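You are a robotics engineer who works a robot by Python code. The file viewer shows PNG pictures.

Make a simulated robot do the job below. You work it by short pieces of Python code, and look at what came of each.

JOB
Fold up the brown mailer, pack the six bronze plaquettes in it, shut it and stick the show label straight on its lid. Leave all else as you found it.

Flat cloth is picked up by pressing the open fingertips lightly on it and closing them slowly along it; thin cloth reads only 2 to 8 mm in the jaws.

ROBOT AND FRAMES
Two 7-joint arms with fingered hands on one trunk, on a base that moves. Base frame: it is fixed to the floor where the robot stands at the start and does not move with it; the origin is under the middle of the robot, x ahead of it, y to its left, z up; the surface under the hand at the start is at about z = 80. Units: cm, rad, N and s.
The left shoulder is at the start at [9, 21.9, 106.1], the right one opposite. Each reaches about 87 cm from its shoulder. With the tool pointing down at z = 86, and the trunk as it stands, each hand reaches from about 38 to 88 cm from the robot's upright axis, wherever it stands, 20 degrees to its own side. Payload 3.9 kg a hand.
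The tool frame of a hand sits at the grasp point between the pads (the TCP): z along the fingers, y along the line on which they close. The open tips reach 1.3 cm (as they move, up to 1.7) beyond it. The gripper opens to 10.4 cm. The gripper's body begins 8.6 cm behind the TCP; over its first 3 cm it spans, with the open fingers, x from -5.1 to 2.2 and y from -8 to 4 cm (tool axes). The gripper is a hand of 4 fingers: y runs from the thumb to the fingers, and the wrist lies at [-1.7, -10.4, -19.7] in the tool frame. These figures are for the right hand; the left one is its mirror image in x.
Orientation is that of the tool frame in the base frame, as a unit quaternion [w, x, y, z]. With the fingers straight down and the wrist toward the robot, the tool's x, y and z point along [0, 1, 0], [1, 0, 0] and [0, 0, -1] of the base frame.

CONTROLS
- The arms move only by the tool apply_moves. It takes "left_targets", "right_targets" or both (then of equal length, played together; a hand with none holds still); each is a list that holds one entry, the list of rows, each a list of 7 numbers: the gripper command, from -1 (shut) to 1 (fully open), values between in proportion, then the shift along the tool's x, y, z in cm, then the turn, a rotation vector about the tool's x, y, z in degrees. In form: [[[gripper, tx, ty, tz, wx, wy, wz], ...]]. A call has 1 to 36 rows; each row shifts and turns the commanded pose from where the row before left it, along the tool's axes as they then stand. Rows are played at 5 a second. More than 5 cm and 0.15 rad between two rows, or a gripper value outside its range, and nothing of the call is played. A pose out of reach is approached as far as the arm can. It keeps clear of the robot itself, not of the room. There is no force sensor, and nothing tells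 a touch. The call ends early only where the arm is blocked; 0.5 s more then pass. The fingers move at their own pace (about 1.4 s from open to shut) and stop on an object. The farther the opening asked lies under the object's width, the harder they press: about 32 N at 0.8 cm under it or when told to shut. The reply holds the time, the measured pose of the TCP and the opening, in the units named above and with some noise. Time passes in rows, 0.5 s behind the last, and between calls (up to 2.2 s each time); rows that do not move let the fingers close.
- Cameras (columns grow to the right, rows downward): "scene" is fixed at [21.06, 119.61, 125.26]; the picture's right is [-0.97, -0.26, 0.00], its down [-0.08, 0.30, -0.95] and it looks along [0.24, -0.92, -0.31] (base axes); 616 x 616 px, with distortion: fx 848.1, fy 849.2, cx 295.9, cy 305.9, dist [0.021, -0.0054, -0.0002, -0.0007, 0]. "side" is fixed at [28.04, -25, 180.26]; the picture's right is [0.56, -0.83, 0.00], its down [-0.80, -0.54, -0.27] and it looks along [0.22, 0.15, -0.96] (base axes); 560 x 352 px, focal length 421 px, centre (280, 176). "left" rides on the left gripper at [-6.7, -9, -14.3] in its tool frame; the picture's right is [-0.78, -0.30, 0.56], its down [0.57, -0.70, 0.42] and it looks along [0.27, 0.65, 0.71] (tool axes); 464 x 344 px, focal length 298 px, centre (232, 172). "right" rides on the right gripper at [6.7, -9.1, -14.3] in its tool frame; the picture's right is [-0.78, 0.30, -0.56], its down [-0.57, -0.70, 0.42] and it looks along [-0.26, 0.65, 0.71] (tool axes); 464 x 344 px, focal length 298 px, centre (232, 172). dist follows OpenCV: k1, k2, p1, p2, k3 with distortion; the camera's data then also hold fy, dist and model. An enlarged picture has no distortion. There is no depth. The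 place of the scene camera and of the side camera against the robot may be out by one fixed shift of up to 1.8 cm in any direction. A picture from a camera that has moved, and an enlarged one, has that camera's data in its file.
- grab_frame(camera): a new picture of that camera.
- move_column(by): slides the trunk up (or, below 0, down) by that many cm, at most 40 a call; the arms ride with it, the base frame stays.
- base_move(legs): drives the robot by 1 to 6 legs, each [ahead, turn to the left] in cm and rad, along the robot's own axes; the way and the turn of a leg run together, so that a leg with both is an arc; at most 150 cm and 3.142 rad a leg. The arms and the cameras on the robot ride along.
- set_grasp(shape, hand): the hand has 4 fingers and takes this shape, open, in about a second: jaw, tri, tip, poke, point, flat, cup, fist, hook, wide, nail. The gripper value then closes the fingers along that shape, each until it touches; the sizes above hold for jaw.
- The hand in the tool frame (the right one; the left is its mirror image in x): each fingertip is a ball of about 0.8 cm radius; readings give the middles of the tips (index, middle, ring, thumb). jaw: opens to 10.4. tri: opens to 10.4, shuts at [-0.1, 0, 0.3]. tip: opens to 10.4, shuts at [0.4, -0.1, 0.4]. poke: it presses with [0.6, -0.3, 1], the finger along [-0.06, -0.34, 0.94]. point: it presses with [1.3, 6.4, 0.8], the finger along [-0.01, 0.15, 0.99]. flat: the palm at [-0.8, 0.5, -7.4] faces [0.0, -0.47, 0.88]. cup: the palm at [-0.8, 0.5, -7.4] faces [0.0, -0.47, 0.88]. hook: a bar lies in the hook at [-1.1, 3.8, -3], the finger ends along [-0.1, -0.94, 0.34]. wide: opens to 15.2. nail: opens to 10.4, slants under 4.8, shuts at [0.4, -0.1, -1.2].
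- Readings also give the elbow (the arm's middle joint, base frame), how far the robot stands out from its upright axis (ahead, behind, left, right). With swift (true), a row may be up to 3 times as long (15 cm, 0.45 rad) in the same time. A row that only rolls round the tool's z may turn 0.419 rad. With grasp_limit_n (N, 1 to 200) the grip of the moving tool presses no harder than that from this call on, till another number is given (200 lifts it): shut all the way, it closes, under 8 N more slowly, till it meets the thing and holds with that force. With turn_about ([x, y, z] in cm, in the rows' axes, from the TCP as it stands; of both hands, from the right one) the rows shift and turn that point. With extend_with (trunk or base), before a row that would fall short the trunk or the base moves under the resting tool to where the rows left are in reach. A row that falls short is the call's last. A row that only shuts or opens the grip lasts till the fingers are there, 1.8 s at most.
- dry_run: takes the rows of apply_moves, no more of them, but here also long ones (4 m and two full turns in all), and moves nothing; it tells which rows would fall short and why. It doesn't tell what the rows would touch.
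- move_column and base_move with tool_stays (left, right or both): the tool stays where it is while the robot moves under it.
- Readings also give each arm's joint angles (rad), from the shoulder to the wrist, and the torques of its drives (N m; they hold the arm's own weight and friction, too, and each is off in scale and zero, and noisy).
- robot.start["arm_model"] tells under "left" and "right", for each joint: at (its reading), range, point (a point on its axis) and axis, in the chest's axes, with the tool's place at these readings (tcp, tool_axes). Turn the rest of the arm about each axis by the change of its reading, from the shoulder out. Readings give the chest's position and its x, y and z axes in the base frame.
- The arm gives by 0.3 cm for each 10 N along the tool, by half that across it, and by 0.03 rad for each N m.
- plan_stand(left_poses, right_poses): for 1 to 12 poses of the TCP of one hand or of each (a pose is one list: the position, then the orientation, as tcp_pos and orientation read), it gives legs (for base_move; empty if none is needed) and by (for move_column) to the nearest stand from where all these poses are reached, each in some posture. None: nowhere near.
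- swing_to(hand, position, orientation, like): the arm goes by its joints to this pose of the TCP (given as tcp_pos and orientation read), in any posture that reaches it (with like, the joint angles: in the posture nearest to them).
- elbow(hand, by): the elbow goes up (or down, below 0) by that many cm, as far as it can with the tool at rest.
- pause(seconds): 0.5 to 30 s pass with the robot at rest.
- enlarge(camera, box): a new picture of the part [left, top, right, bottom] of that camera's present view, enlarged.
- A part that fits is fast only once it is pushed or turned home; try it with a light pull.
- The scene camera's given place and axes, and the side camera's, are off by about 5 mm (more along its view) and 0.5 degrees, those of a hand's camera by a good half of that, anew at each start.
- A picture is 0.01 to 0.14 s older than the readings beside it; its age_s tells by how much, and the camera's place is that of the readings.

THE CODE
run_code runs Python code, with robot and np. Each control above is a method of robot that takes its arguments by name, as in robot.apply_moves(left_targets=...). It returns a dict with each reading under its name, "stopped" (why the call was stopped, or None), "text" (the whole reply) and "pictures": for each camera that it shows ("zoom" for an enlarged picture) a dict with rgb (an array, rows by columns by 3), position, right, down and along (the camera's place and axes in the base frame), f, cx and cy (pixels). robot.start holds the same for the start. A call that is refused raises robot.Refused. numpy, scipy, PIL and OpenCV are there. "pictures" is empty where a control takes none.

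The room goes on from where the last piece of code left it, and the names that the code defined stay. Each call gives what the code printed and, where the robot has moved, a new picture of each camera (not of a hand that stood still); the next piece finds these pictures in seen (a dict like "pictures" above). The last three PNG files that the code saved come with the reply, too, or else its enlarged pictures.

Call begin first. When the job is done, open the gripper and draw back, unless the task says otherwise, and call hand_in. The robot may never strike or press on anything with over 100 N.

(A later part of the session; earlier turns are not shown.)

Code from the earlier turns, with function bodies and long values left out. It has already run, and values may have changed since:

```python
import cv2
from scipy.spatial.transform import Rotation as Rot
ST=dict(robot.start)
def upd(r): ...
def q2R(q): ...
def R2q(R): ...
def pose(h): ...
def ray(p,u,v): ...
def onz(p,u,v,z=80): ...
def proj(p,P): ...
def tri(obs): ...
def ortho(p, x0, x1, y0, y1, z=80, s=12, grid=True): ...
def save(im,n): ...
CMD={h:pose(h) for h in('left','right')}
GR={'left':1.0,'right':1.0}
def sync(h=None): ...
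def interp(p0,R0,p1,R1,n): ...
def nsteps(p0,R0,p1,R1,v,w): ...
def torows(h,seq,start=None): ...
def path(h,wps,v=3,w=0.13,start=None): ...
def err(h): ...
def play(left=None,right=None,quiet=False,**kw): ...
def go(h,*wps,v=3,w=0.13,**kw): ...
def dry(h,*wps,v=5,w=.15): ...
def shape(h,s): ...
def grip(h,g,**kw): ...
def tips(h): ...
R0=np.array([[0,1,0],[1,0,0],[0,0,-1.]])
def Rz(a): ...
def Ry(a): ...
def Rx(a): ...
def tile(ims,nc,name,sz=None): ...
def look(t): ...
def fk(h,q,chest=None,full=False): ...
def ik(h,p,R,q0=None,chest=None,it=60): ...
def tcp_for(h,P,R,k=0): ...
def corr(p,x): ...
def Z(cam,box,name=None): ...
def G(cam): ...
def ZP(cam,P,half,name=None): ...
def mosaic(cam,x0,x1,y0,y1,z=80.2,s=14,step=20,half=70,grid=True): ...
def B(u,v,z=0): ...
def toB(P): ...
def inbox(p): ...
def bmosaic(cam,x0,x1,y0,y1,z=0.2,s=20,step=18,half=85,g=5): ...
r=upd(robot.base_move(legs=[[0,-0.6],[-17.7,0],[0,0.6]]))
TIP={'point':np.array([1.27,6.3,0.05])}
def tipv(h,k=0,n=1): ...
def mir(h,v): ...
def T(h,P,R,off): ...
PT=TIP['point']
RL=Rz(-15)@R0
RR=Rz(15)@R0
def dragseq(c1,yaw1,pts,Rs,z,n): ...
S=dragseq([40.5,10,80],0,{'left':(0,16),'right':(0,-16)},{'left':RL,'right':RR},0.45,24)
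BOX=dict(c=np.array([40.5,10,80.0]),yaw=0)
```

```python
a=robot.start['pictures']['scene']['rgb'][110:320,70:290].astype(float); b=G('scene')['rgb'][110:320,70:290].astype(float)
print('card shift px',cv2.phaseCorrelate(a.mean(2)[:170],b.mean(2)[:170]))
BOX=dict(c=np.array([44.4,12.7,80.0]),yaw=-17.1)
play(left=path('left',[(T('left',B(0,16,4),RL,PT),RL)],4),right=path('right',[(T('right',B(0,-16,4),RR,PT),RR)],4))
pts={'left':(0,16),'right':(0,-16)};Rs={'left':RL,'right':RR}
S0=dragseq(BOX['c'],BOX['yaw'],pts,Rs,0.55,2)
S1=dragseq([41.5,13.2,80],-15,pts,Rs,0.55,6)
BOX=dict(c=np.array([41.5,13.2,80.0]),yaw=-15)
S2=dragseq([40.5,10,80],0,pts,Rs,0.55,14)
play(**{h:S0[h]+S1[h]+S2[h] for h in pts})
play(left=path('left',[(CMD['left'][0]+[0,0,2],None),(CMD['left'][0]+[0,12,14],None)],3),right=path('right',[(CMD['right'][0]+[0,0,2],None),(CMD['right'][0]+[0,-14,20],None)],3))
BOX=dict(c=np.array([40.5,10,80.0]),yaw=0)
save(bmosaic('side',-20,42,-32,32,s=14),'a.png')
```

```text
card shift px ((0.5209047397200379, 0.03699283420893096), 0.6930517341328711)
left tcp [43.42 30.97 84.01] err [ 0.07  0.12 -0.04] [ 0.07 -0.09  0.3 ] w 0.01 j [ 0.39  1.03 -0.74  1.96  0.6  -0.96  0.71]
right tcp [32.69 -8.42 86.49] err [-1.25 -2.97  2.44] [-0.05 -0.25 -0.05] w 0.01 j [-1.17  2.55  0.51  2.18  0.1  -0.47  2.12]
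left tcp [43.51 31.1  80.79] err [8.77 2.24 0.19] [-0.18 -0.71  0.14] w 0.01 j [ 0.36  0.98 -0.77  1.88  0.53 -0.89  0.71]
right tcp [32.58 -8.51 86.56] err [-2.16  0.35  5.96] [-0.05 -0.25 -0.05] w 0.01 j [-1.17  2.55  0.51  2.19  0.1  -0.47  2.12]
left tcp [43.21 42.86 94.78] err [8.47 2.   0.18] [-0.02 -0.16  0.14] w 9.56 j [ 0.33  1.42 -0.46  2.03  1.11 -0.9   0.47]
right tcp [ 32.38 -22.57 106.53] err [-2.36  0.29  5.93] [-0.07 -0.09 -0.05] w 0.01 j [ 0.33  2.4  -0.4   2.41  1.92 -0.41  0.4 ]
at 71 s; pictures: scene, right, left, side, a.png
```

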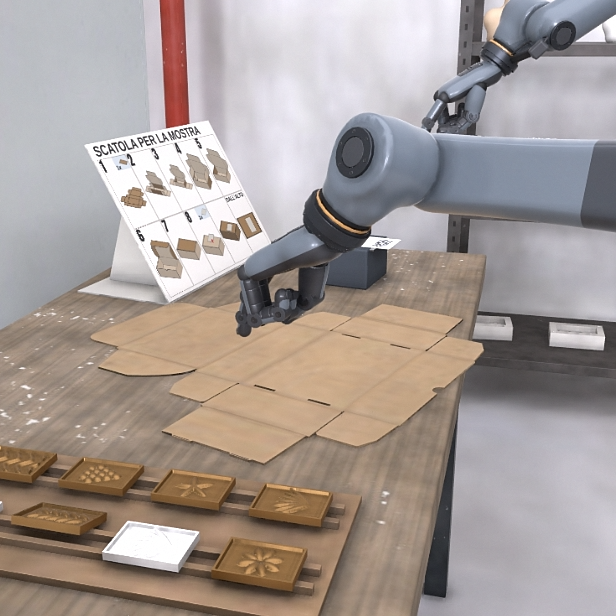

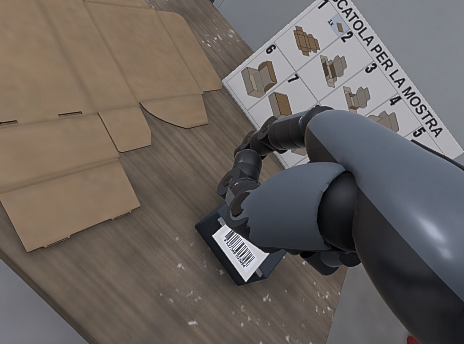

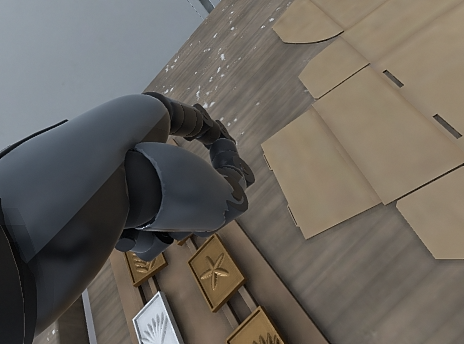

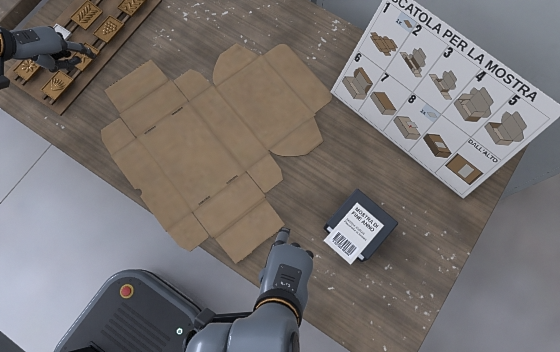

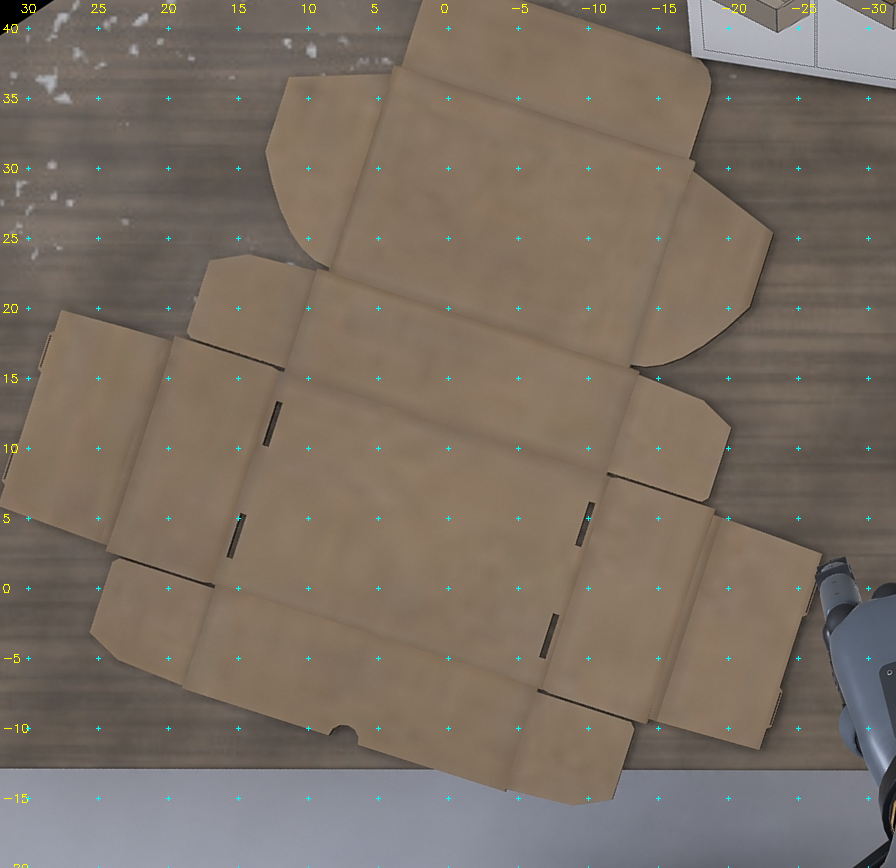

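```python
class Short(Exception): pass
LAST={}
def play(left=None,right=None,quiet=False,tol=1.3,**kw):
    S={k:list(s) for k,s in(('left',left),('right',right)) if s}
    n=max(len(s) for s in S.values())
    for k in S: S[k]+= [S[k][-1]]*(n-len(S[k]))
    for i in range(0,n,36):
        a={k+'_targets':[torows(k,s[i:i+36])] for k,s in S.items()}
        r=upd(robot.apply_moves(**a,**kw)); LAST['r']=r
        for k,s in S.items():
            e=s[i:i+36][-1]; CMD[k]=(e[0],e[1]); GR[k]=e[2]
        extra=[l for l in r['text'].split('\n') if not l.startswith(('time','left_','right_','trunk','robot x','stands','chest'))]
        if extra: print(extra)
        bad=r['stopped'] or any(np.linalg.norm(err(k)[0])>tol or np.linalg.norm(err(k)[1])>5 for k in S)
        if bad:
            for k in S: print(k,'err',*err(k),'j',ST[k+'_joint angles']); sync(k)
            raise Short(str(r['stopped']))
    if not quiet:
        for k in S: print(k,'tcp',pose(k)[0],'err',*err(k),'w',ST[k+'_width'],'j',np.array(ST[k+'_joint angles']))
    return True
def swing(h,p,R,like=None):
    if like is None:
        like=ik(h,p,R,[0.2,0.9,-0.6,1.9,0.4,-1.0,0.7])[0]
    r=upd(robot.swing_to(hand=h,position=[float(a) for a in p],orientation=[float(a) for a in R2q(R)],like=[float(a) for a in like]))
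    CMD[h]=(np.array(p,float),R); print(h,'swing',r['stopped'],*err(h),ST[h+'_joint angles'])
    if np.linalg.norm(err(h)[0])>0.7: sync(h)
upd(robot.base_move(legs=[[-8,0]])); upd(robot.move_column(by=5)); sync()
print(ST['robot x, y, heading'],ST['chest position'])
swing('right',[32,-15,104],RR)
BOX=dict(c=np.array([44.4,12.7,80.0]),yaw=-17.1)
play(left=path('left',[(T('left',B(0,16,4),RL,PT),RL)],4),right=path('right',[(T('right',B(0,-16,4),RR,PT),RR)],4))
S0=dragseq(BOX['c'],BOX['yaw'],pts,Rs,0.55,2)
S1=dragseq([41.5,13.2,80],-15,pts,Rs,0.55,6)
BOX=dict(c=np.array([41.5,13.2,80.0]),yaw=-15)
S2=dragseq([40.5,10,80],0,pts,Rs,0.55,14)
play(**{h:S0[h]+S1[h]+S2[h] for h in pts})
play(left=path('left',[(CMD['left'][0]+[0,0,2],None),(CMD['left'][0]+[0,12,14],None)],3),right=path('right',[(CMD['right'][0]+[0,0,2],None),(CMD['right'][0]+[0,-14,20],None)],3))
BOX=dict(c=np.array([40.5,10,80.0]),yaw=0)
save(bmosaic('side',-20,42,-32,32,s=14),'a.png')
```

```text
[-22.03, 9.91, -0.008] [-22.05, 9.94, 124.38]
right swing None [ 0.03 -0.28  0.02] [-0.09  0.07  0.11] [0.354, 1.241, -0.358, 2.238, 0.97, -1.21, 0.623]
["left joints allow a turn about the tool's z of: [1.396, -2.094]", "right joints allow a turn about the tool's z of: [2.094, -3.665]"]
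left tcp [43.51 31.22 84.23] err [0.16 0.37 0.18] [-0.02 -0.16  0.14] w 9.56 j [ 0.57  0.82 -0.83  1.55  0.65 -0.84  0.56]
right tcp [34.03 -5.42 84.19] err [0.09 0.03 0.14] [-0.09  0.07  0.11] w 0.01 j [ 0.36  0.79 -0.81  1.88  0.38 -1.01  0.74]
["left joints allow a turn about the tool's z of: [3.491, -2.967]", "right joints allow a turn about the tool's z of: [2.967, -3.316]"]
left tcp [34.75 29.08 80.8 ] err [0.01 0.22 0.2 ] [-0.15 -0.55  0.37] w 9.56 j [ 0.31  0.85 -0.81  1.79  0.39 -0.85  0.73]
right tcp [34.78 -8.67 80.81] err [0.04 0.19 0.21] [ 0.22 -0.46  0.44] w 9.63 j [ 0.34  0.82 -0.81  1.77  0.41 -0.86  0.69]
["left joints allow a turn about the tool's z of: [3.316, -2.443]", "right joints allow a turn about the tool's z of: [2.443, -3.316]"]
left tcp [34.76 41.15 94.7 ] err [0.02 0.29 0.1 ] [ 0.07 -0.09  0.21] w 0.0 j [ 0.29  1.33 -0.54  2.02  0.94 -0.86  0.54]
right tcp [ 34.93 -23.02 100.57] err [ 0.19 -0.16 -0.03] [0.   0.   0.27] w 0.01 j [ 0.32  1.36 -0.4   2.04  1.1  -0.98  0.44]
at 86 s; pictures: scene, right, left, side, a.png
```

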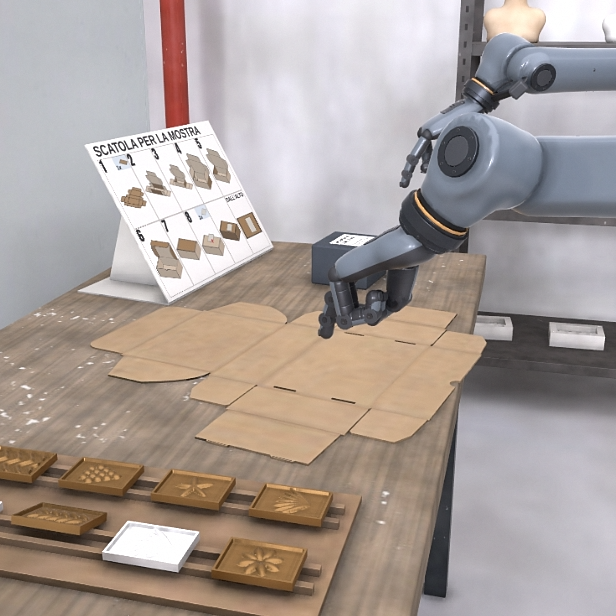

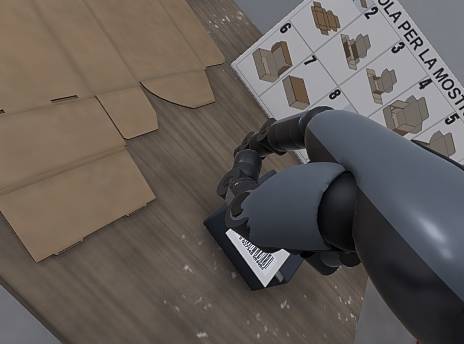

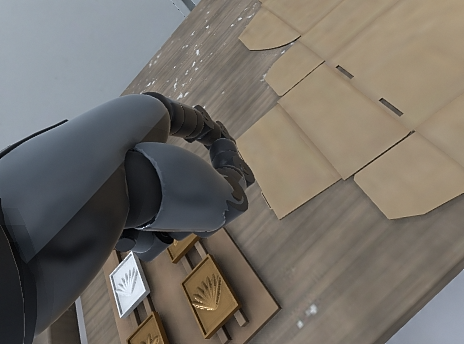

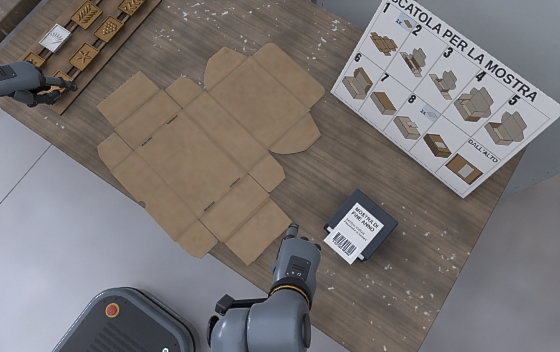

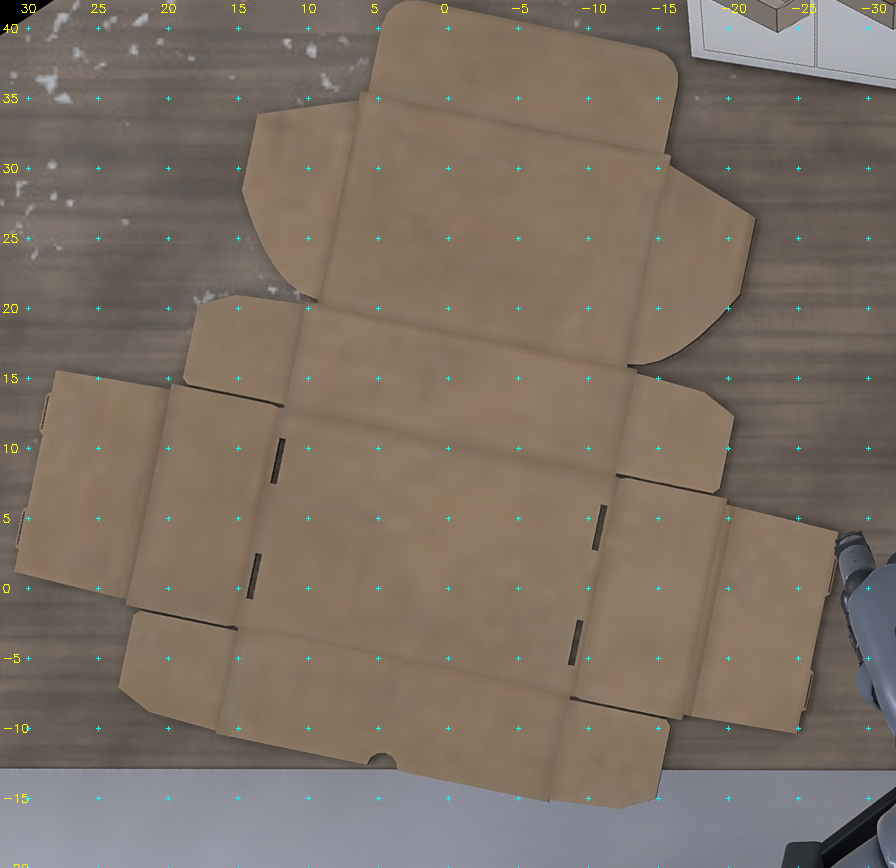

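```python
def play(left=None,right=None,quiet=False,tol=1.3,**kw):
    S={k:list(s) for k,s in(('left',left),('right',right)) if s}
    n=max(len(s) for s in S.values())
    for k in S: S[k]+= [S[k][-1]]*(n-len(S[k]))
    for i in range(0,n,36):
        a={k+'_targets':[torows(k,s[i:i+36])] for k,s in S.items()}
        r=upd(robot.apply_moves(**a,**kw)); LAST['r']=r
        for k,s in S.items():
            e=s[i:i+36][-1]; CMD[k]=(e[0],e[1]); GR[k]=e[2]
        extra=[l for l in r['text'].split('\n') if not l.startswith(('time','left_','right_','trunk','robot x','stands','chest','left joints allow','right joints allow'))]
        if extra: print(extra)
        bad=r['stopped'] or any(np.linalg.norm(err(k)[0])>tol or np.linalg.norm(err(k)[1])>5 for k in S)
        if bad:
            for k in S: print(k,'err',*err(k),'j',ST[k+'_joint angles']); sync(k)
            raise Short(str(r['stopped']))
    if not quiet:
        for k in S: print(k,'tcp',pose(k)[0],'err',*err(k),'w',ST[k+'_width'],'j',np.array(ST[k+'_joint angles']))
    return True
shape('left','jaw');shape('right','jaw')
BOX=dict(c=np.array([43.0,11.5,80.0]),yaw=-11.8)
def dragj(c1,yaw1,z,n):
    c0=BOX['c'].copy();y0=BOX['yaw']; S={'left':[],'right':[]}
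    for i in range(n+1):
        f=i/n; c=c0+(np.array(c1)-c0)*f; y=y0+(yaw1-y0)*f
        for h,s in(('left',1),('right',-1)):
            S[h].append((c+Rz(y)@np.array([0,s*15.5,z]),Rz(y)@Ry(-1.5)@R0,GR[h]))
    return S
S=dragj([40.5,10,80],0,0.95,6)
play(**{h:path(h,[(S[h][0][0]+[0,0,4],S[h][0][1]),(S[h][0][0],None)],3) for h in S})
print(tips('left'),tips('right'))
play(**S)
play(left=path('left',[(CMD['left'][0]+[0,0,2],None),(CMD['left'][0]+[0,12,14],None)],3),right=path('right',[(CMD['right'][0]+[0,0,2],None),(CMD['right'][0]+[0,-14,20],None)],3))
BOX=dict(c=np.array([40.5,10,80.0]),yaw=0)
save(bmosaic('side',-20,42,-32,32,s=14),'a.png')
```

```text
left tcp [46.24 26.86 81.28] err [0.07 0.19 0.33] [ 0.2  -0.39 -0.05] w 9.25 j [ 0.63  0.63 -0.87  1.33  0.5  -0.8   0.65]
right tcp [40.07 -3.58 81.23] err [0.24 0.09 0.28] [-0.12 -0.36 -0.13] w 10.06 j [ 0.54  0.57 -0.95  1.53  0.13 -1.15  1.27]
[[51.7  24.41 81.29]
 [52.5  26.72 81.07]
 [52.79 29.01 81.37]
 [40.43 28.04 81.01]] [[46.12 -3.57 81.11]
 [45.7  -5.89 81.11]
 [45.06 -8.27 81.43]
 [34.07 -2.33 80.92]]
left tcp [40.68 25.67 81.29] err [0.18 0.17 0.34] [ 0.24 -0.2   0.  ] w 8.88 j [ 0.47  0.63 -0.84  1.57  0.22 -1.    0.98]
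right tcp [40.76 -5.39 81.25] err [0.26 0.11 0.3 ] [-0.08 -0.53 -0.16] w 9.38 j [ 0.55  0.67 -0.95  1.55  0.25 -0.97  1.07]
left tcp [40.26 37.8  94.95] err [-0.24  0.3   0.  ] [ 0.16 -0.12  0.16] w 10.07 j [ 0.43  1.01 -0.57  1.87  0.62 -1.12  0.79]
right tcp [ 40.4  -19.57 100.85] err [-0.1  -0.07 -0.1 ] [-0.08  0.12 -0.16] w 10.12 j [ 0.56  1.15 -0.6   1.92  0.8  -1.15  0.79]
at 97 s; pictures: scene, right, left, side, a.png
```

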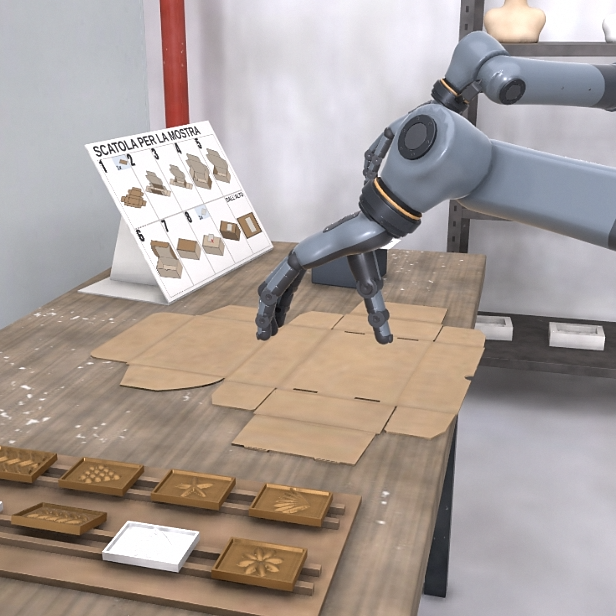

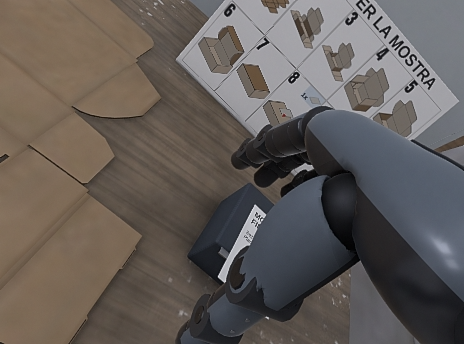

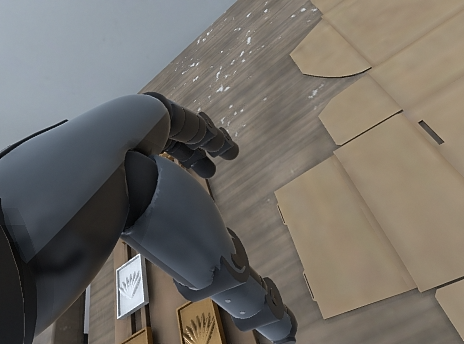

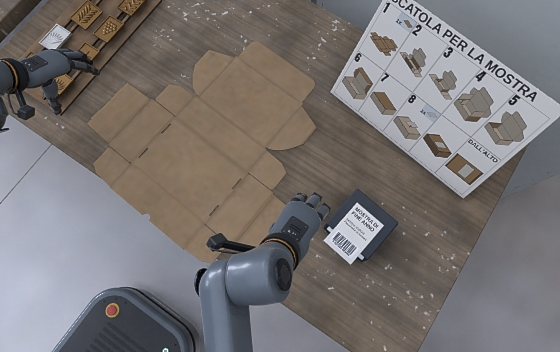

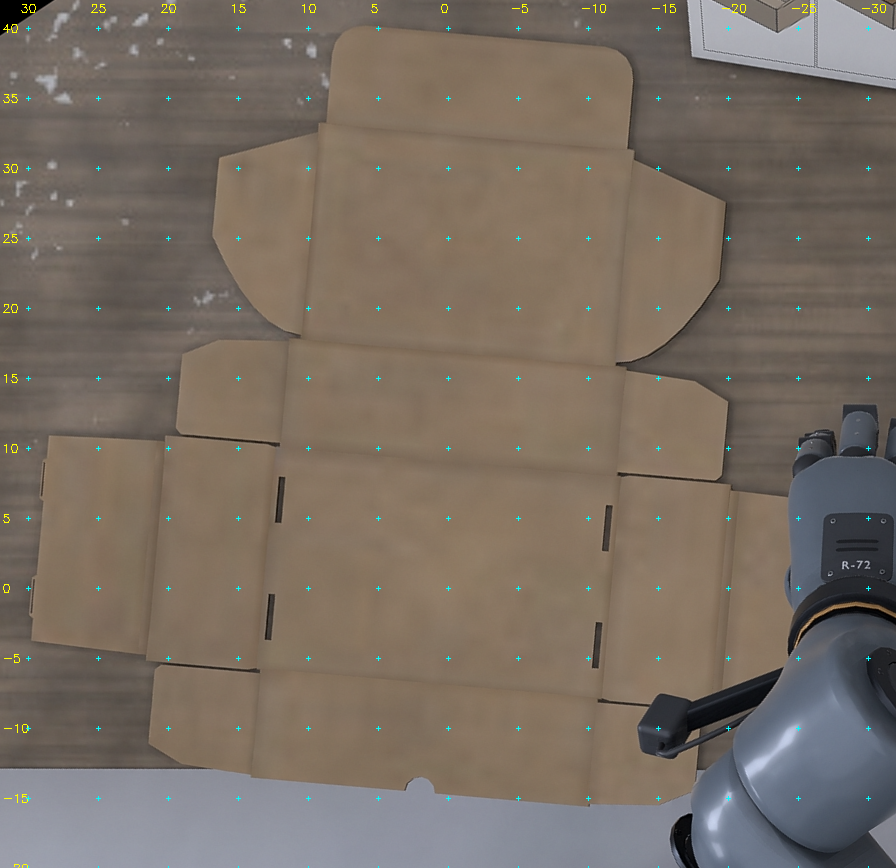

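```python
BOX=dict(c=np.array([41.6,10.6,80.0]),yaw=-4.9)
TH=0.27
# panel: parent, hinge point (u,v), outward direction, outline (flat coords)
PAN={'base':(None,None,None,[(-8,-12.4),(8,-12.4),(8,12.4),(-8,12.4)]),
'F':('base',(-8,0),(-1,0),[(-8,-12.1),(-15.7,-12.1),(-15.7,12.1),(-8,12.1)]),
'R':('base',(8,0),(1,0),[(8,-12.1),(15.75,-12.1),(15.75,12.1),(8,12.1)]),
'lid':('R',(15.75,0),(1,0),[(15.75,-11.25),(31.25,-11.25),(31.25,11.25),(15.75,11.25)]),
'tuck':('lid',(31.25,0),(1,0),[(31.25,-10.75),(36.7,-10.75),(38,-10.2),(38.5,-9),(38.5,9),(38,10.2),(36.7,10.75),(31.25,10.75)])}
for n,s in(('l',1),('r',-1)):
    PAN['eF'+n]=('F',(0,12.1*s),(0,s),[(-8.3,12.1*s),(-8.3,19.6*s),(-14,19.6*s),(-15.2,17.1*s),(-15.5,12.1*s)])
    PAN['eR'+n]=('R',(0,12.1*s),(0,s),[(8.3,12.1*s),(8.3,19.6*s),(14,19.6*s),(15.2,17.1*s),(15.5,12.1*s)])
    PAN['d'+n]=('lid',(0,11.25*s),(0,s),[(16.1,11.25*s),(16.6,13.2*s),(18.3,15.3*s),(22.6,18.2*s),(28.15,18.2*s),(30.5,11.25*s)])
    PAN['S'+n]=('base',(0,12.4*s),(0,s),[(-8,12.4*s),(-8,20.25*s),(8,20.25*s),(8,12.4*s)])
    PAN['P'+n]=('S'+n,(0,20.25*s),(0,s),[(-7.65,20.25*s),(-7.65,20.9*s),(7.65,20.9*s),(7.65,20.25*s)])
    PAN['I'+n]=('P'+n,(0,20.9*s),(0,s),[(-7.65,20.9*s),(-7.35,28.55*s),(7.35,28.55*s),(7.65,20.9*s)])
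ANG={k:0. for k in PAN}
def ptf(k,A):
    par,hp,d,_=PAN[k]
    if par is None: return np.eye(3),np.zeros(3)
    R,t=ptf(par,A); ax=np.cross([*d,0],[0,0,1.]); c=np.array([*hp,TH/2])
    Ri=Rot.from_rotvec(ax*np.radians(A[k])).as_matrix()
    return R@Ri,R@(c-Ri@c)+t
def PP(k,u,v,w=TH/2,**a):
    R,t=ptf(k,{**ANG,**a}); return B(*(R@np.array([u,v,w])+t))
def outline(k,A=None,w=TH/2):
    R,t=ptf(k,A or ANG); return np.array([B(*(R@np.array([u,v,w])+t)) for u,v in PAN[k][3]])
def overlay(p,col=(0,255,0),keys=None):
    im=np.ascontiguousarray(p['rgb']).copy()
    for k in keys or PAN:
        o=outline(k)
        if ((o-p['position'])@p['along']).min()<1: continue
        cv2.polylines(im,[((proj(p,o)-.5)*16).astype(np.int32)],True,col,1,cv2.LINE_AA,4)
    return im
def hinge_angle(p,px,k,uv,rng=(-100,200)):
    a=np.arange(*rng,0.5); d=[np.linalg.norm(proj(p,PP(k,*uv,**{k:x}))[0]-px) for x in a]; i=np.argmin(d); return a[i],d[i]
def views(P=None,hs=150,hd=120,ov=True):
    P=B(0,0,5) if P is None else P
    V['scene']=ZP('scene',P,hs); V['side']=ZP('side',P,hd)
    for c,n in(('scene','a.png'),('side','b.png')):
        im=overlay(V[c]) if ov else V[c]['rgb']
        save(cv2.resize(im,None,fx=1.5,fy=1.5,interpolation=cv2.INTER_CUBIC) if False else im,n)
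V={}
shape('right','flat'); print(ST['right_fingertips'])
FM=np.array([-1.11,10.32,-1.66])
RH=Rz(BOX['yaw']-80)@Ry(-1.5)@R0
print(ik('left',B(1,6,1),RH)[:4])
for P,a in [(B(-14.8,-7,-1.5),-25),(B(-9,-7,6),-15),(B(-4,-7,6),0)]:
    R=Rz(BOX['yaw'])@Ry(a)@R0; r=ik('right',T('right',P,R,FM),R); print(r[:4],r[4][3],r[4][5])
views(B(8,0,0),220,150)
```

```text
[[1.55, 9.25, -2.1], [-1.12, 10.2, -1.62], [-3.85, 9.26, -1.91], [4.79, 5.35, -4.62]]
(array([ 0.95,  0.4 , -0.85,  0.84,  1.59, -1.08, -1.19]), np.float64(1.464821375527116e-14), np.float64(1.794072342478007e-14), np.float64(0.7983558111751929))
(array([-0.09,  0.4 , -1.13,  1.56, -1.13, -1.05,  1.79]), np.float64(2.3313626137889344e-14), np.float64(3.175337359978406e-14), np.float64(0.7982282630832931)) [-17.03 -21.14  97.04] [-0.12  6.57 86.03]
(array([ 0.11,  0.48, -1.12,  1.9 , -0.59, -1.27,  1.41]), np.float64(2.040878629308206e-14), np.float64(1.2487817276568872e-14), np.float64(0.612845656761813)) [-10.74 -23.4   98.18] [ 7.36  5.93 98.  ]
(array([ 0.48,  0.59, -1.15,  1.95,  0.03, -1.43,  1.4 ]), np.float64(2.7056661287843684e-14), np.float64(1.8339940754438608e-14), np.float64(0.5641394568738562)) [ -0.38 -25.35 103.06] [ 16.28   5.17 103.99]
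at 98 s; pictures: scene, right, side, a.png, b.png
```

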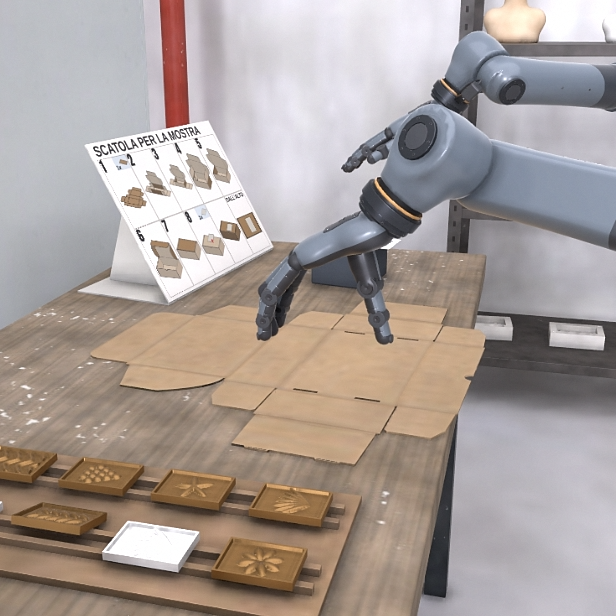

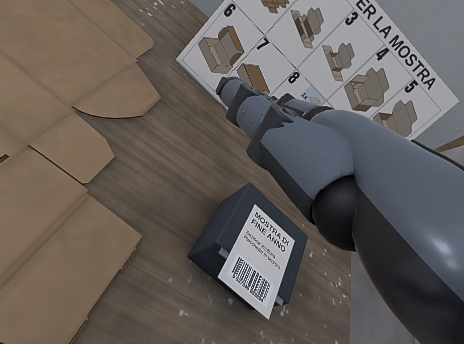

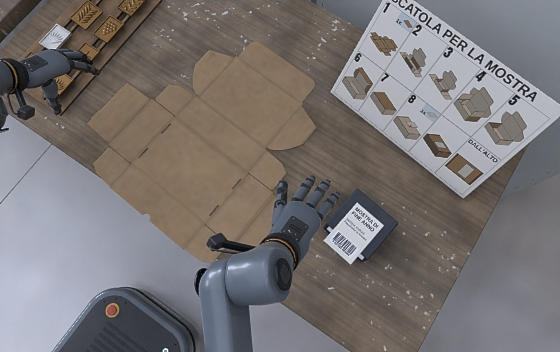

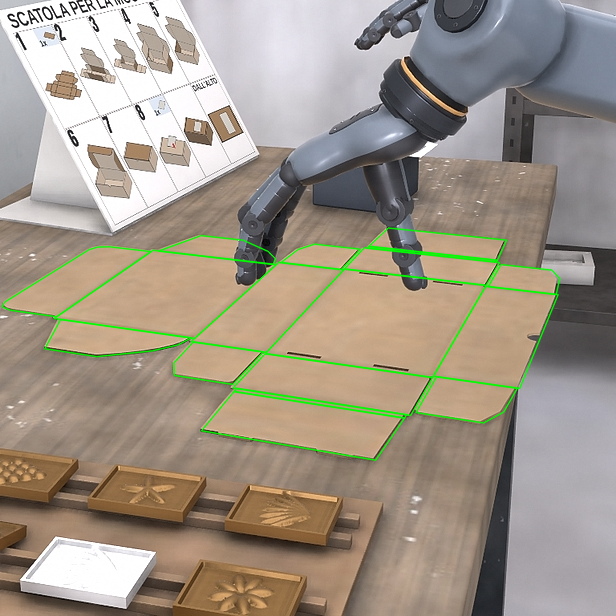

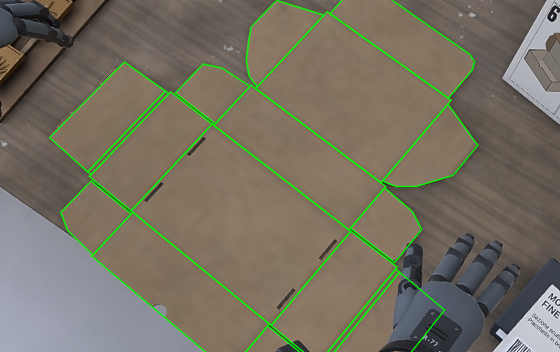

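```python
FM=np.array([-1.11,10.25,-1.64])
def RB(yaw=0,pitch=0,roll=0): return Rz(BOX['yaw']+yaw)@Ry(pitch)@Rx(roll)@R0
RH=RB(-75,-1.5)
go('left',(B(1,6,8),RH),(B(1,6,2),RH),v=3,quiet=True); go('left',(B(1,6,0.85),RH),v=0.6)
Rf=RB(15,-25)
go('right',(T('right',B(-22,-9,14),RB(15,-5),FM),RB(15,-5)),(T('right',B(-19,-8,3),Rf,FM),Rf),(T('right',B(-18,-8,-1.9),Rf,FM),Rf),v=3)
go('right',(T('right',B(-14.7,-8,-1.9),Rf,FM),Rf),v=1)
print(tips('right'))
views(B(-10,-8,2),80,80)
```

```text
left tcp [43.06 16.65 81.32] err [-0.05  0.16  0.47] [-0.32 -0.24  0.23] w 10.0 j [ 0.89  0.44 -0.83  0.96  1.52 -1.03 -1.05]
["right hand out of reach, approached as far as the arm can: row 12 (row 12: the arm would meet the robot's body; short by 2.8 cm and 0.017 rad)"]
right err [ 1.16 -5.68 21.14] [-3.26 20.52 -1.96] j [-0.353, 0.314, -0.688, 2.51, -0.297, -1.4, 0.454]
Traceback (most recent call last):
  File "code18", line 7, in <module>
    go('right',(T('right',B(-22,-9,14),RB(15,-5),FM),RB(15,-5)),(T('right',B(-19,-8,3),Rf,FM),Rf),(T('right',B(-18,-8,-1.9),Rf,FM),Rf),v=3)
    ~~^^^^^^^^^^^^^^^^^^^^^^^^^^^^^^^^^^^^^^^^^^^^^^^^^^^^^^^^^^^^^^^^^^^^^^^^^^^^^^^^^^^^^^^^^^^^^^^^^^^^^^^^^^^^^^^^^^^^^^^^^^^^^^^^^^^^^
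  File "code5", line 46, in go
    def go(h,*wps,v=3,w=0.13,**kw): return play(**{h:path(h,wps,v,w)},**kw)
                                           ~~~~^^^^^^^^^^^^^^^^^^^^^^^^^^^^
  File "code16", line 16, in play
    raise Short(str(r['stopped']))
Short: None
at 105 s; pictures: scene, right, left, side
```

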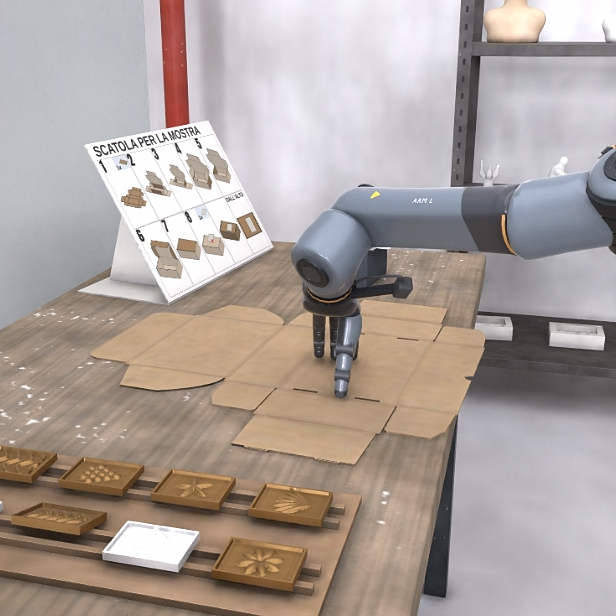

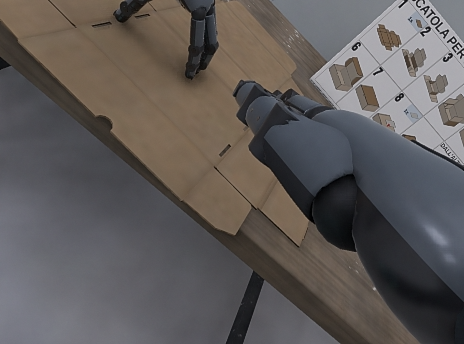

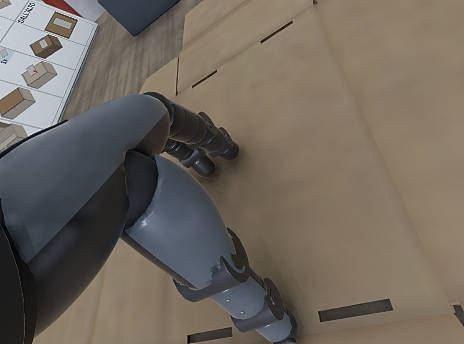

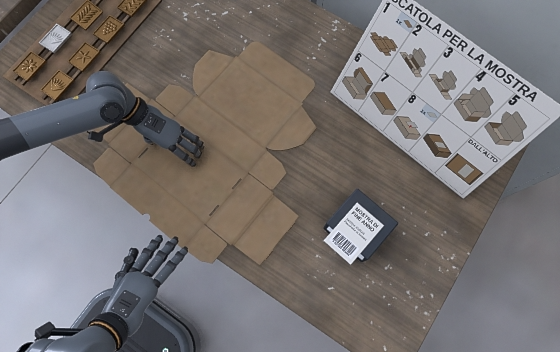

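```python
def dry(h,*wps,show=True):
    p,R=CMD[h]; seq=[]
    for wp in wps:
        p=np.array(wp[0],float) if wp[0] is not None else p
        R=wp[1] if len(wp)>1 and wp[1] is not None else R
        seq.append((p,R,GR[h]))
    if len(seq)>36: seq=seq[::len(seq)//36+1]+[seq[-1]]
    r=robot.dry_run(**{h+'_targets':[torows(h,seq[:36])]}); 
    if show: print(r['text'][:500])
    return r
FR=np.array([-3.85,9.26,-1.9])
for yaw in(35,50):
    Rf=RB(yaw,-22)
    r=dry('right',(T('right',B(-18,-11,12),RB(yaw,-5),FR),RB(yaw,-5)),(T('right',B(-18,-9,3),Rf,FR),Rf),(T('right',B(-17.5,-9,-1.9),Rf,FR),Rf),(T('right',B(-14.7,-9,-1.9),Rf,FR),Rf),(T('right',B(-9,-9,6),Rf,FR),Rf))
print(r.keys())
```

```text
right hand would fall short: row 1 (row 1: the arm would meet the robot's body; short by 4.9 cm and 0.367 rad; another posture of the arm reaches the last pose; with extend_with the robot looks for a place from which the rows are in reach)
right fingertips at the last pose, as now bent (base frame): [[29.4, 7.2, 86.8], [31.8, 5.3, 86.7], [32.3, 2.4, 86.8], [24.3, 7.0, 87.4]]
right hand would fall short: row 1 (row 1: the arm would meet the robot's body; short by 4.5 cm and 0.646 rad; another posture of the arm reaches the last pose; with extend_with the robot looks for a place from which the rows are in reach)
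right fingertips at the last pose, as now bent (base frame): [[28.2, 6.3, 86.9], [31.0, 5.1, 86.7], [32.3, 2.4, 86.8], [23.3, 4.8, 87.4]]
dict_keys(['stopped', 'text', 'right hand would fall short', 'right fingertips at the last pose, as now bent (base frame)', 'pictures'])
at 105 s; pictures: scene, side
```

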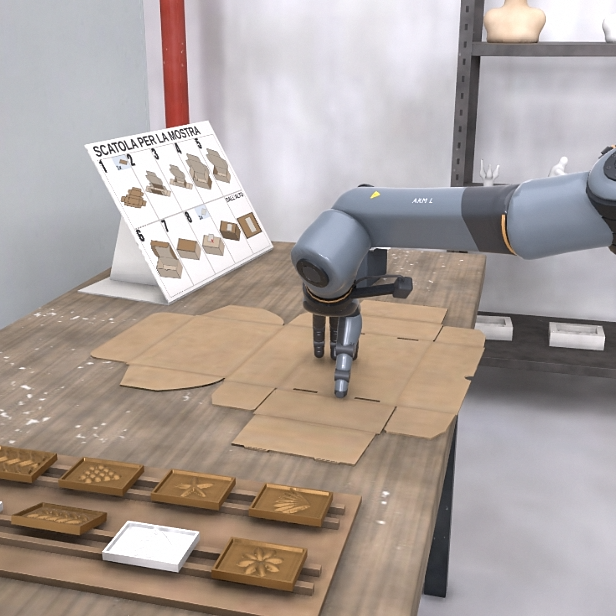

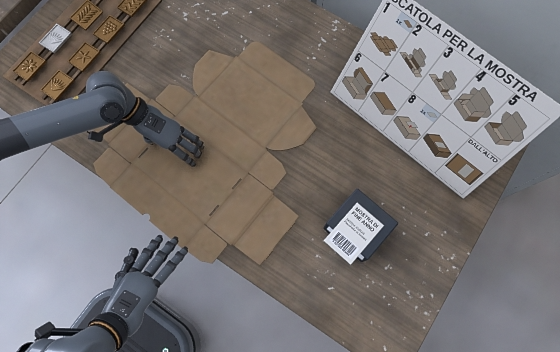

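```python
r=upd(robot.elbow(hand='right',by=10)); print(r['stopped'],ST['right_joint angles'],ST['right_elbow'])
for yaw in(30,50):
    Rf=RB(yaw,-22)
    r=dry('right',(T('right',B(-18,-11,12),RB(yaw,-5),FR),RB(yaw,-5)),(T('right',B(-18,-9,3),Rf,FR),Rf),(T('right',B(-17.5,-9,-1.9),Rf,FR),Rf),(T('right',B(-14.7,-9,-1.9),Rf,FR),Rf),(T('right',B(-9,-9,6),Rf,FR),Rf))
```

```text
None [-0.351, 0.314, -0.688, 2.51, -0.3, -1.401, 0.457] [-23.97, -19.11, 97.44]
every row is in reach
right fingertips at the last pose, as now bent (base frame): [[29.9, 7.4, 86.8], [32.1, 5.3, 86.7], [32.3, 2.4, 86.8], [24.7, 7.7, 87.4]]
right hand would fall short: row 1 (row 1: the arm would meet the robot's body; short by 4.5 cm and 0.646 rad; another posture of the arm reaches the last pose; with extend_with the robot looks for a place from which the rows are in reach)
right fingertips at the last pose, as now bent (base frame): [[28.2, 6.3, 86.9], [31.0, 5.1, 86.7], [32.3, 2.4, 86.8], [23.3, 4.8, 87.4]]
at 106 s; pictures: scene, left, side
```

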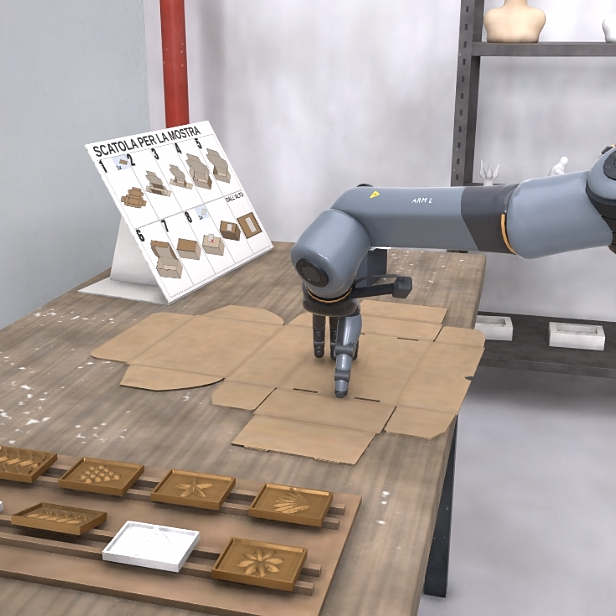

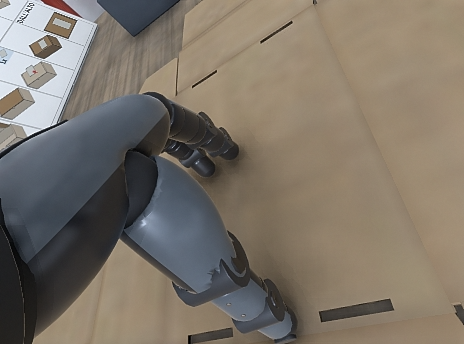

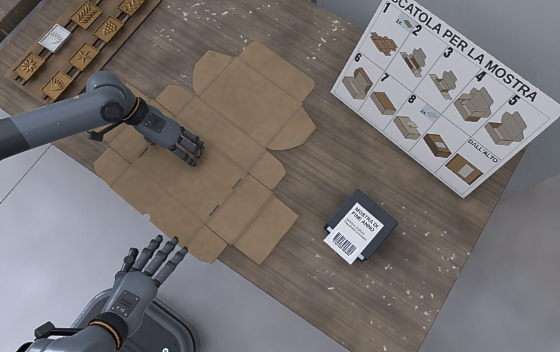

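```python
Rf=RB(28,-22)
go('right',(T('right',B(-18,-11,10),RB(28,-8),FR),RB(28,-8)),(T('right',B(-18,-9,3),Rf,FR),Rf),(T('right',B(-17.7,-9,-2.0),Rf,FR),Rf),v=3)
go('right',(T('right',B(-14.7,-9,-2.0),Rf,FR),Rf),v=1)
print(tips('right'))
views(B(-10,-8,2),80,80)
```

```text
right tcp [14.68  3.51 72.97] err [ 0.24 -0.09  0.2 ] [ 0.09 -0.28 -0.16] w 0.0 j [-0.6   0.19 -0.61  1.81 -0.54 -0.19  0.42]
right tcp [17.57  3.31 72.95] err [ 0.14 -0.03  0.18] [ 0.09 -0.28 -0.16] w 0.0 j [-0.5   0.2  -0.61  1.77 -0.48 -0.24  0.44]
[[24.21  8.03 78.89]
 [26.39  5.85 78.71]
 [26.48  2.88 78.84]
 [19.12  8.39 79.39]]
at 114 s; pictures: scene, right, side, a.png, b.png
```

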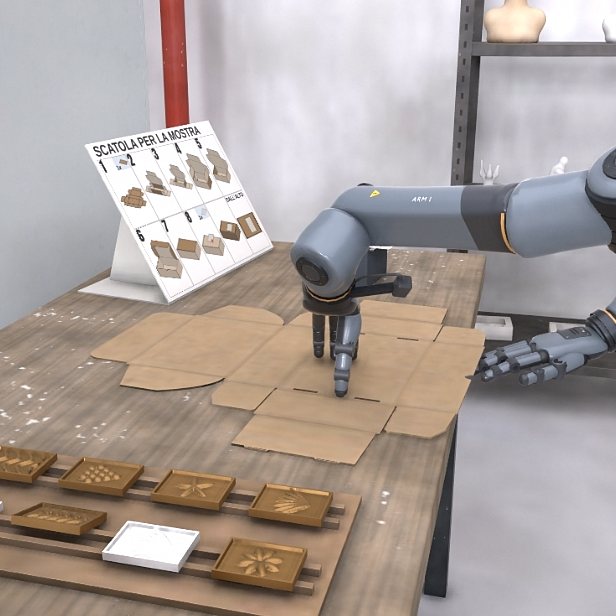

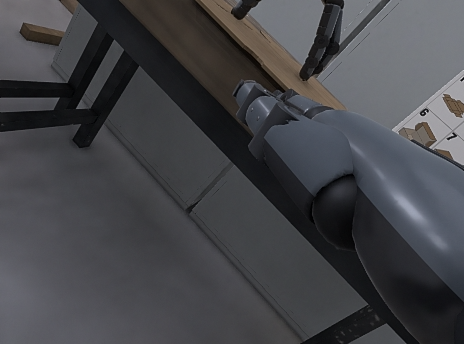

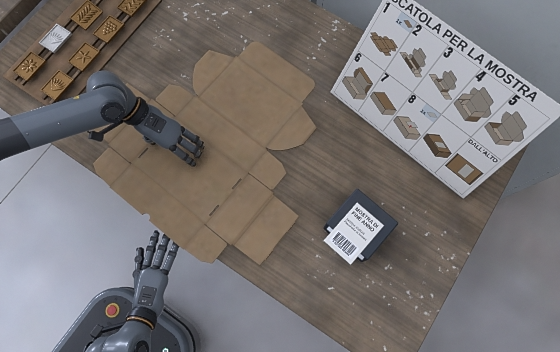

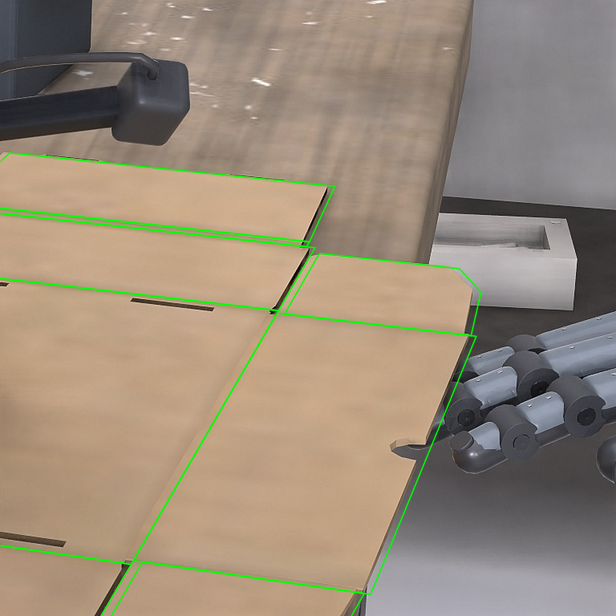

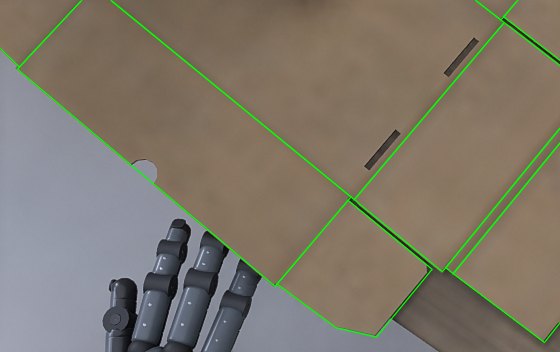

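```python
print(ST['right_fingertips'])
FR=np.array(ST['right_fingertips'][2])
def arcF(th,r=6.2,v=-9,off=-0.85): return PP('F',-8-r,v,off,F=th)
wps=[(T('right',B(-14.7,-9,0),Rf,FR),Rf)]
for th in range(15,91,5):
    R=RB(28,-22+ (th-10)/80*10); wps.append((T('right',arcF(th),R,FR),R))
go('right',*wps,v=0.7)
ANG['F']=90
print(toB(tips('right')))
views(B(-5,0,4),130,110)
```

```text
[[1.76, 9.61, -2.48], [-1.1, 10.62, -1.87], [-3.87, 9.67, -2.4], [4.07, 5.6, -4.67]]
right tcp [22.3   2.33 82.  ] err [ 0.18 -0.11  0.02] [ 0.12  0.19 -0.46] w 0.0 j [-0.22  0.42 -0.69  2.08 -0.14 -0.84  0.44]
[[-11.44  -4.23   6.41]
 [ -9.14  -6.25   6.13]
 [ -9.05  -9.25   5.91]
 [-16.39  -4.21   7.74]]
at 121 s; pictures: scene, right, side, a.png, b.png
```

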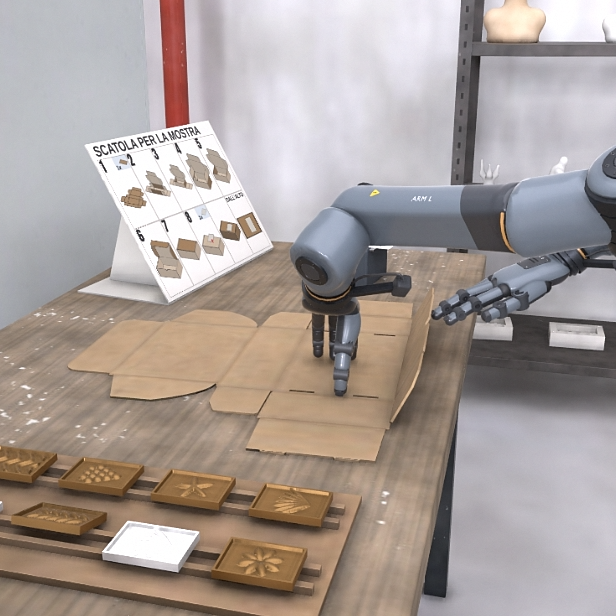

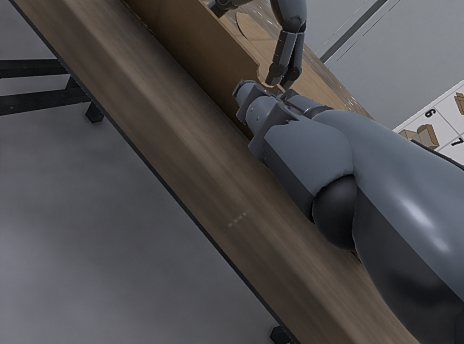

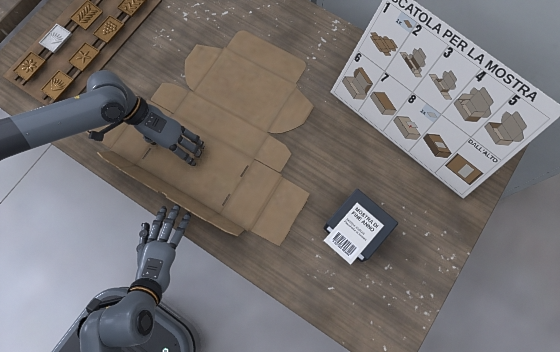

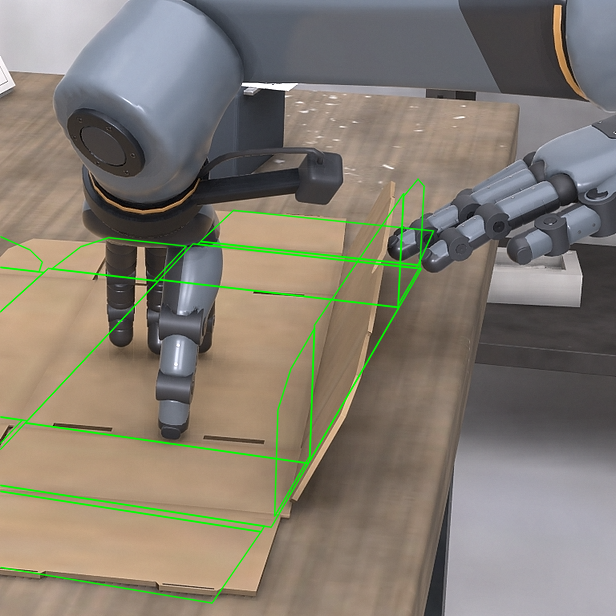

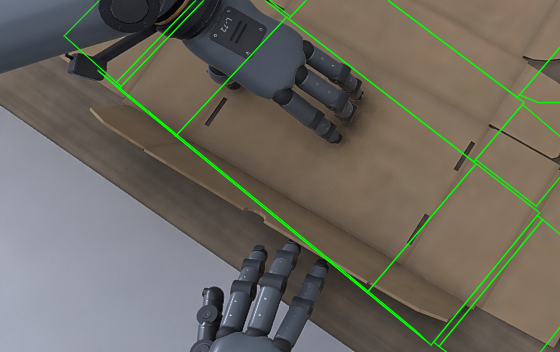

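```python
from scipy import ndimage as ndi
def locate(rng=5,ry=15,slots=((1,1),(1,-1),(-1,1),(-1,-1)),show=False):
    s=10; c=BOX['c']; x0,x1,y0,y1=c[0]-20,c[0]+20,c[1]-20,c[1]+20
    im=mosaic('side',x0,x1,y0,y1,80.2,s,20,85,False).astype(float)
    g=im.mean(2); cl=ndi.grey_closing(g,size=(11,11)); d=np.clip((cl-g)/cl,0,.45)
    brown=ndi.median_filter(((im[...,0]-im[...,2])>22).astype(np.uint8),15); d=ndi.gaussian_filter(d*brown,1)
    P=np.array([(a*u,b*11.72) for a,b in slots for u in np.linspace(2.7,5.6,6)]); N=np.array([(a*u,b*11.72) for a,b in slots for u in(1.8,2.1,6.2,6.5)])
    def sc(X):
        X=np.atleast_2d(X); t=np.radians(X[:,2:3]); o=0
        for Q,w in((P,1),(N,-.6)):
            x=X[:,:1]+np.cos(t)*Q[:,0]-np.sin(t)*Q[:,1]; y=X[:,1:2]+np.sin(t)*Q[:,0]+np.cos(t)*Q[:,1]
            o=o+w*ndi.map_coordinates(d,[(x1-x)*s-.5,(y1-y)*s-.5],order=1).mean(1)
        return o
    def grid(c,r,st): return np.stack(np.meshgrid(*[c[i]+np.arange(-r[i],r[i]+1e-6,st[i]) for i in range(3)],indexing='ij'),-1).reshape(-1,3)
    X=grid([c[0],c[1],BOX['yaw']],[rng,rng,ry],[.3,.2,1]); b=X[np.argmax(sc(X))]
    X=grid(b,[.4,.3,1.5],[.05,.05,.1]); v=sc(X); b=X[np.argmax(v)]
    print('box',b,'score',round(v.max(),3))
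    BOX['c']=np.array([b[0],b[1],80.]); BOX['yaw']=float(b[2])
locate()
pS=ZP('scene',B(-8,10,4),70,'c.png')
go('right',(CMD['right'][0]+[-5,-3,0],None),v=1.5)
locate(2,5)
ANG['F']=50
views(B(-8,8,4),90,90)
```

```text
code23:6: RuntimeWarning: invalid value encountered in divide
  g=im.mean(2); cl=ndi.grey_closing(g,size=(11,11)); d=np.clip((cl-g)/cl,0,.45)
box [43.85 10.45  4.3 ] score 0.322
right tcp [17.52 -0.61 82.24] err [ 0.4  -0.05  0.26] [ 0.16 -0.15 -0.12] w 0.0 j [-0.4   0.52 -0.67  2.21 -0.17 -0.76  0.43]
box [43.85 10.4   4.2 ] score 0.321
at 131 s; pictures: scene, right, side, c.png, a.png, b.png
```

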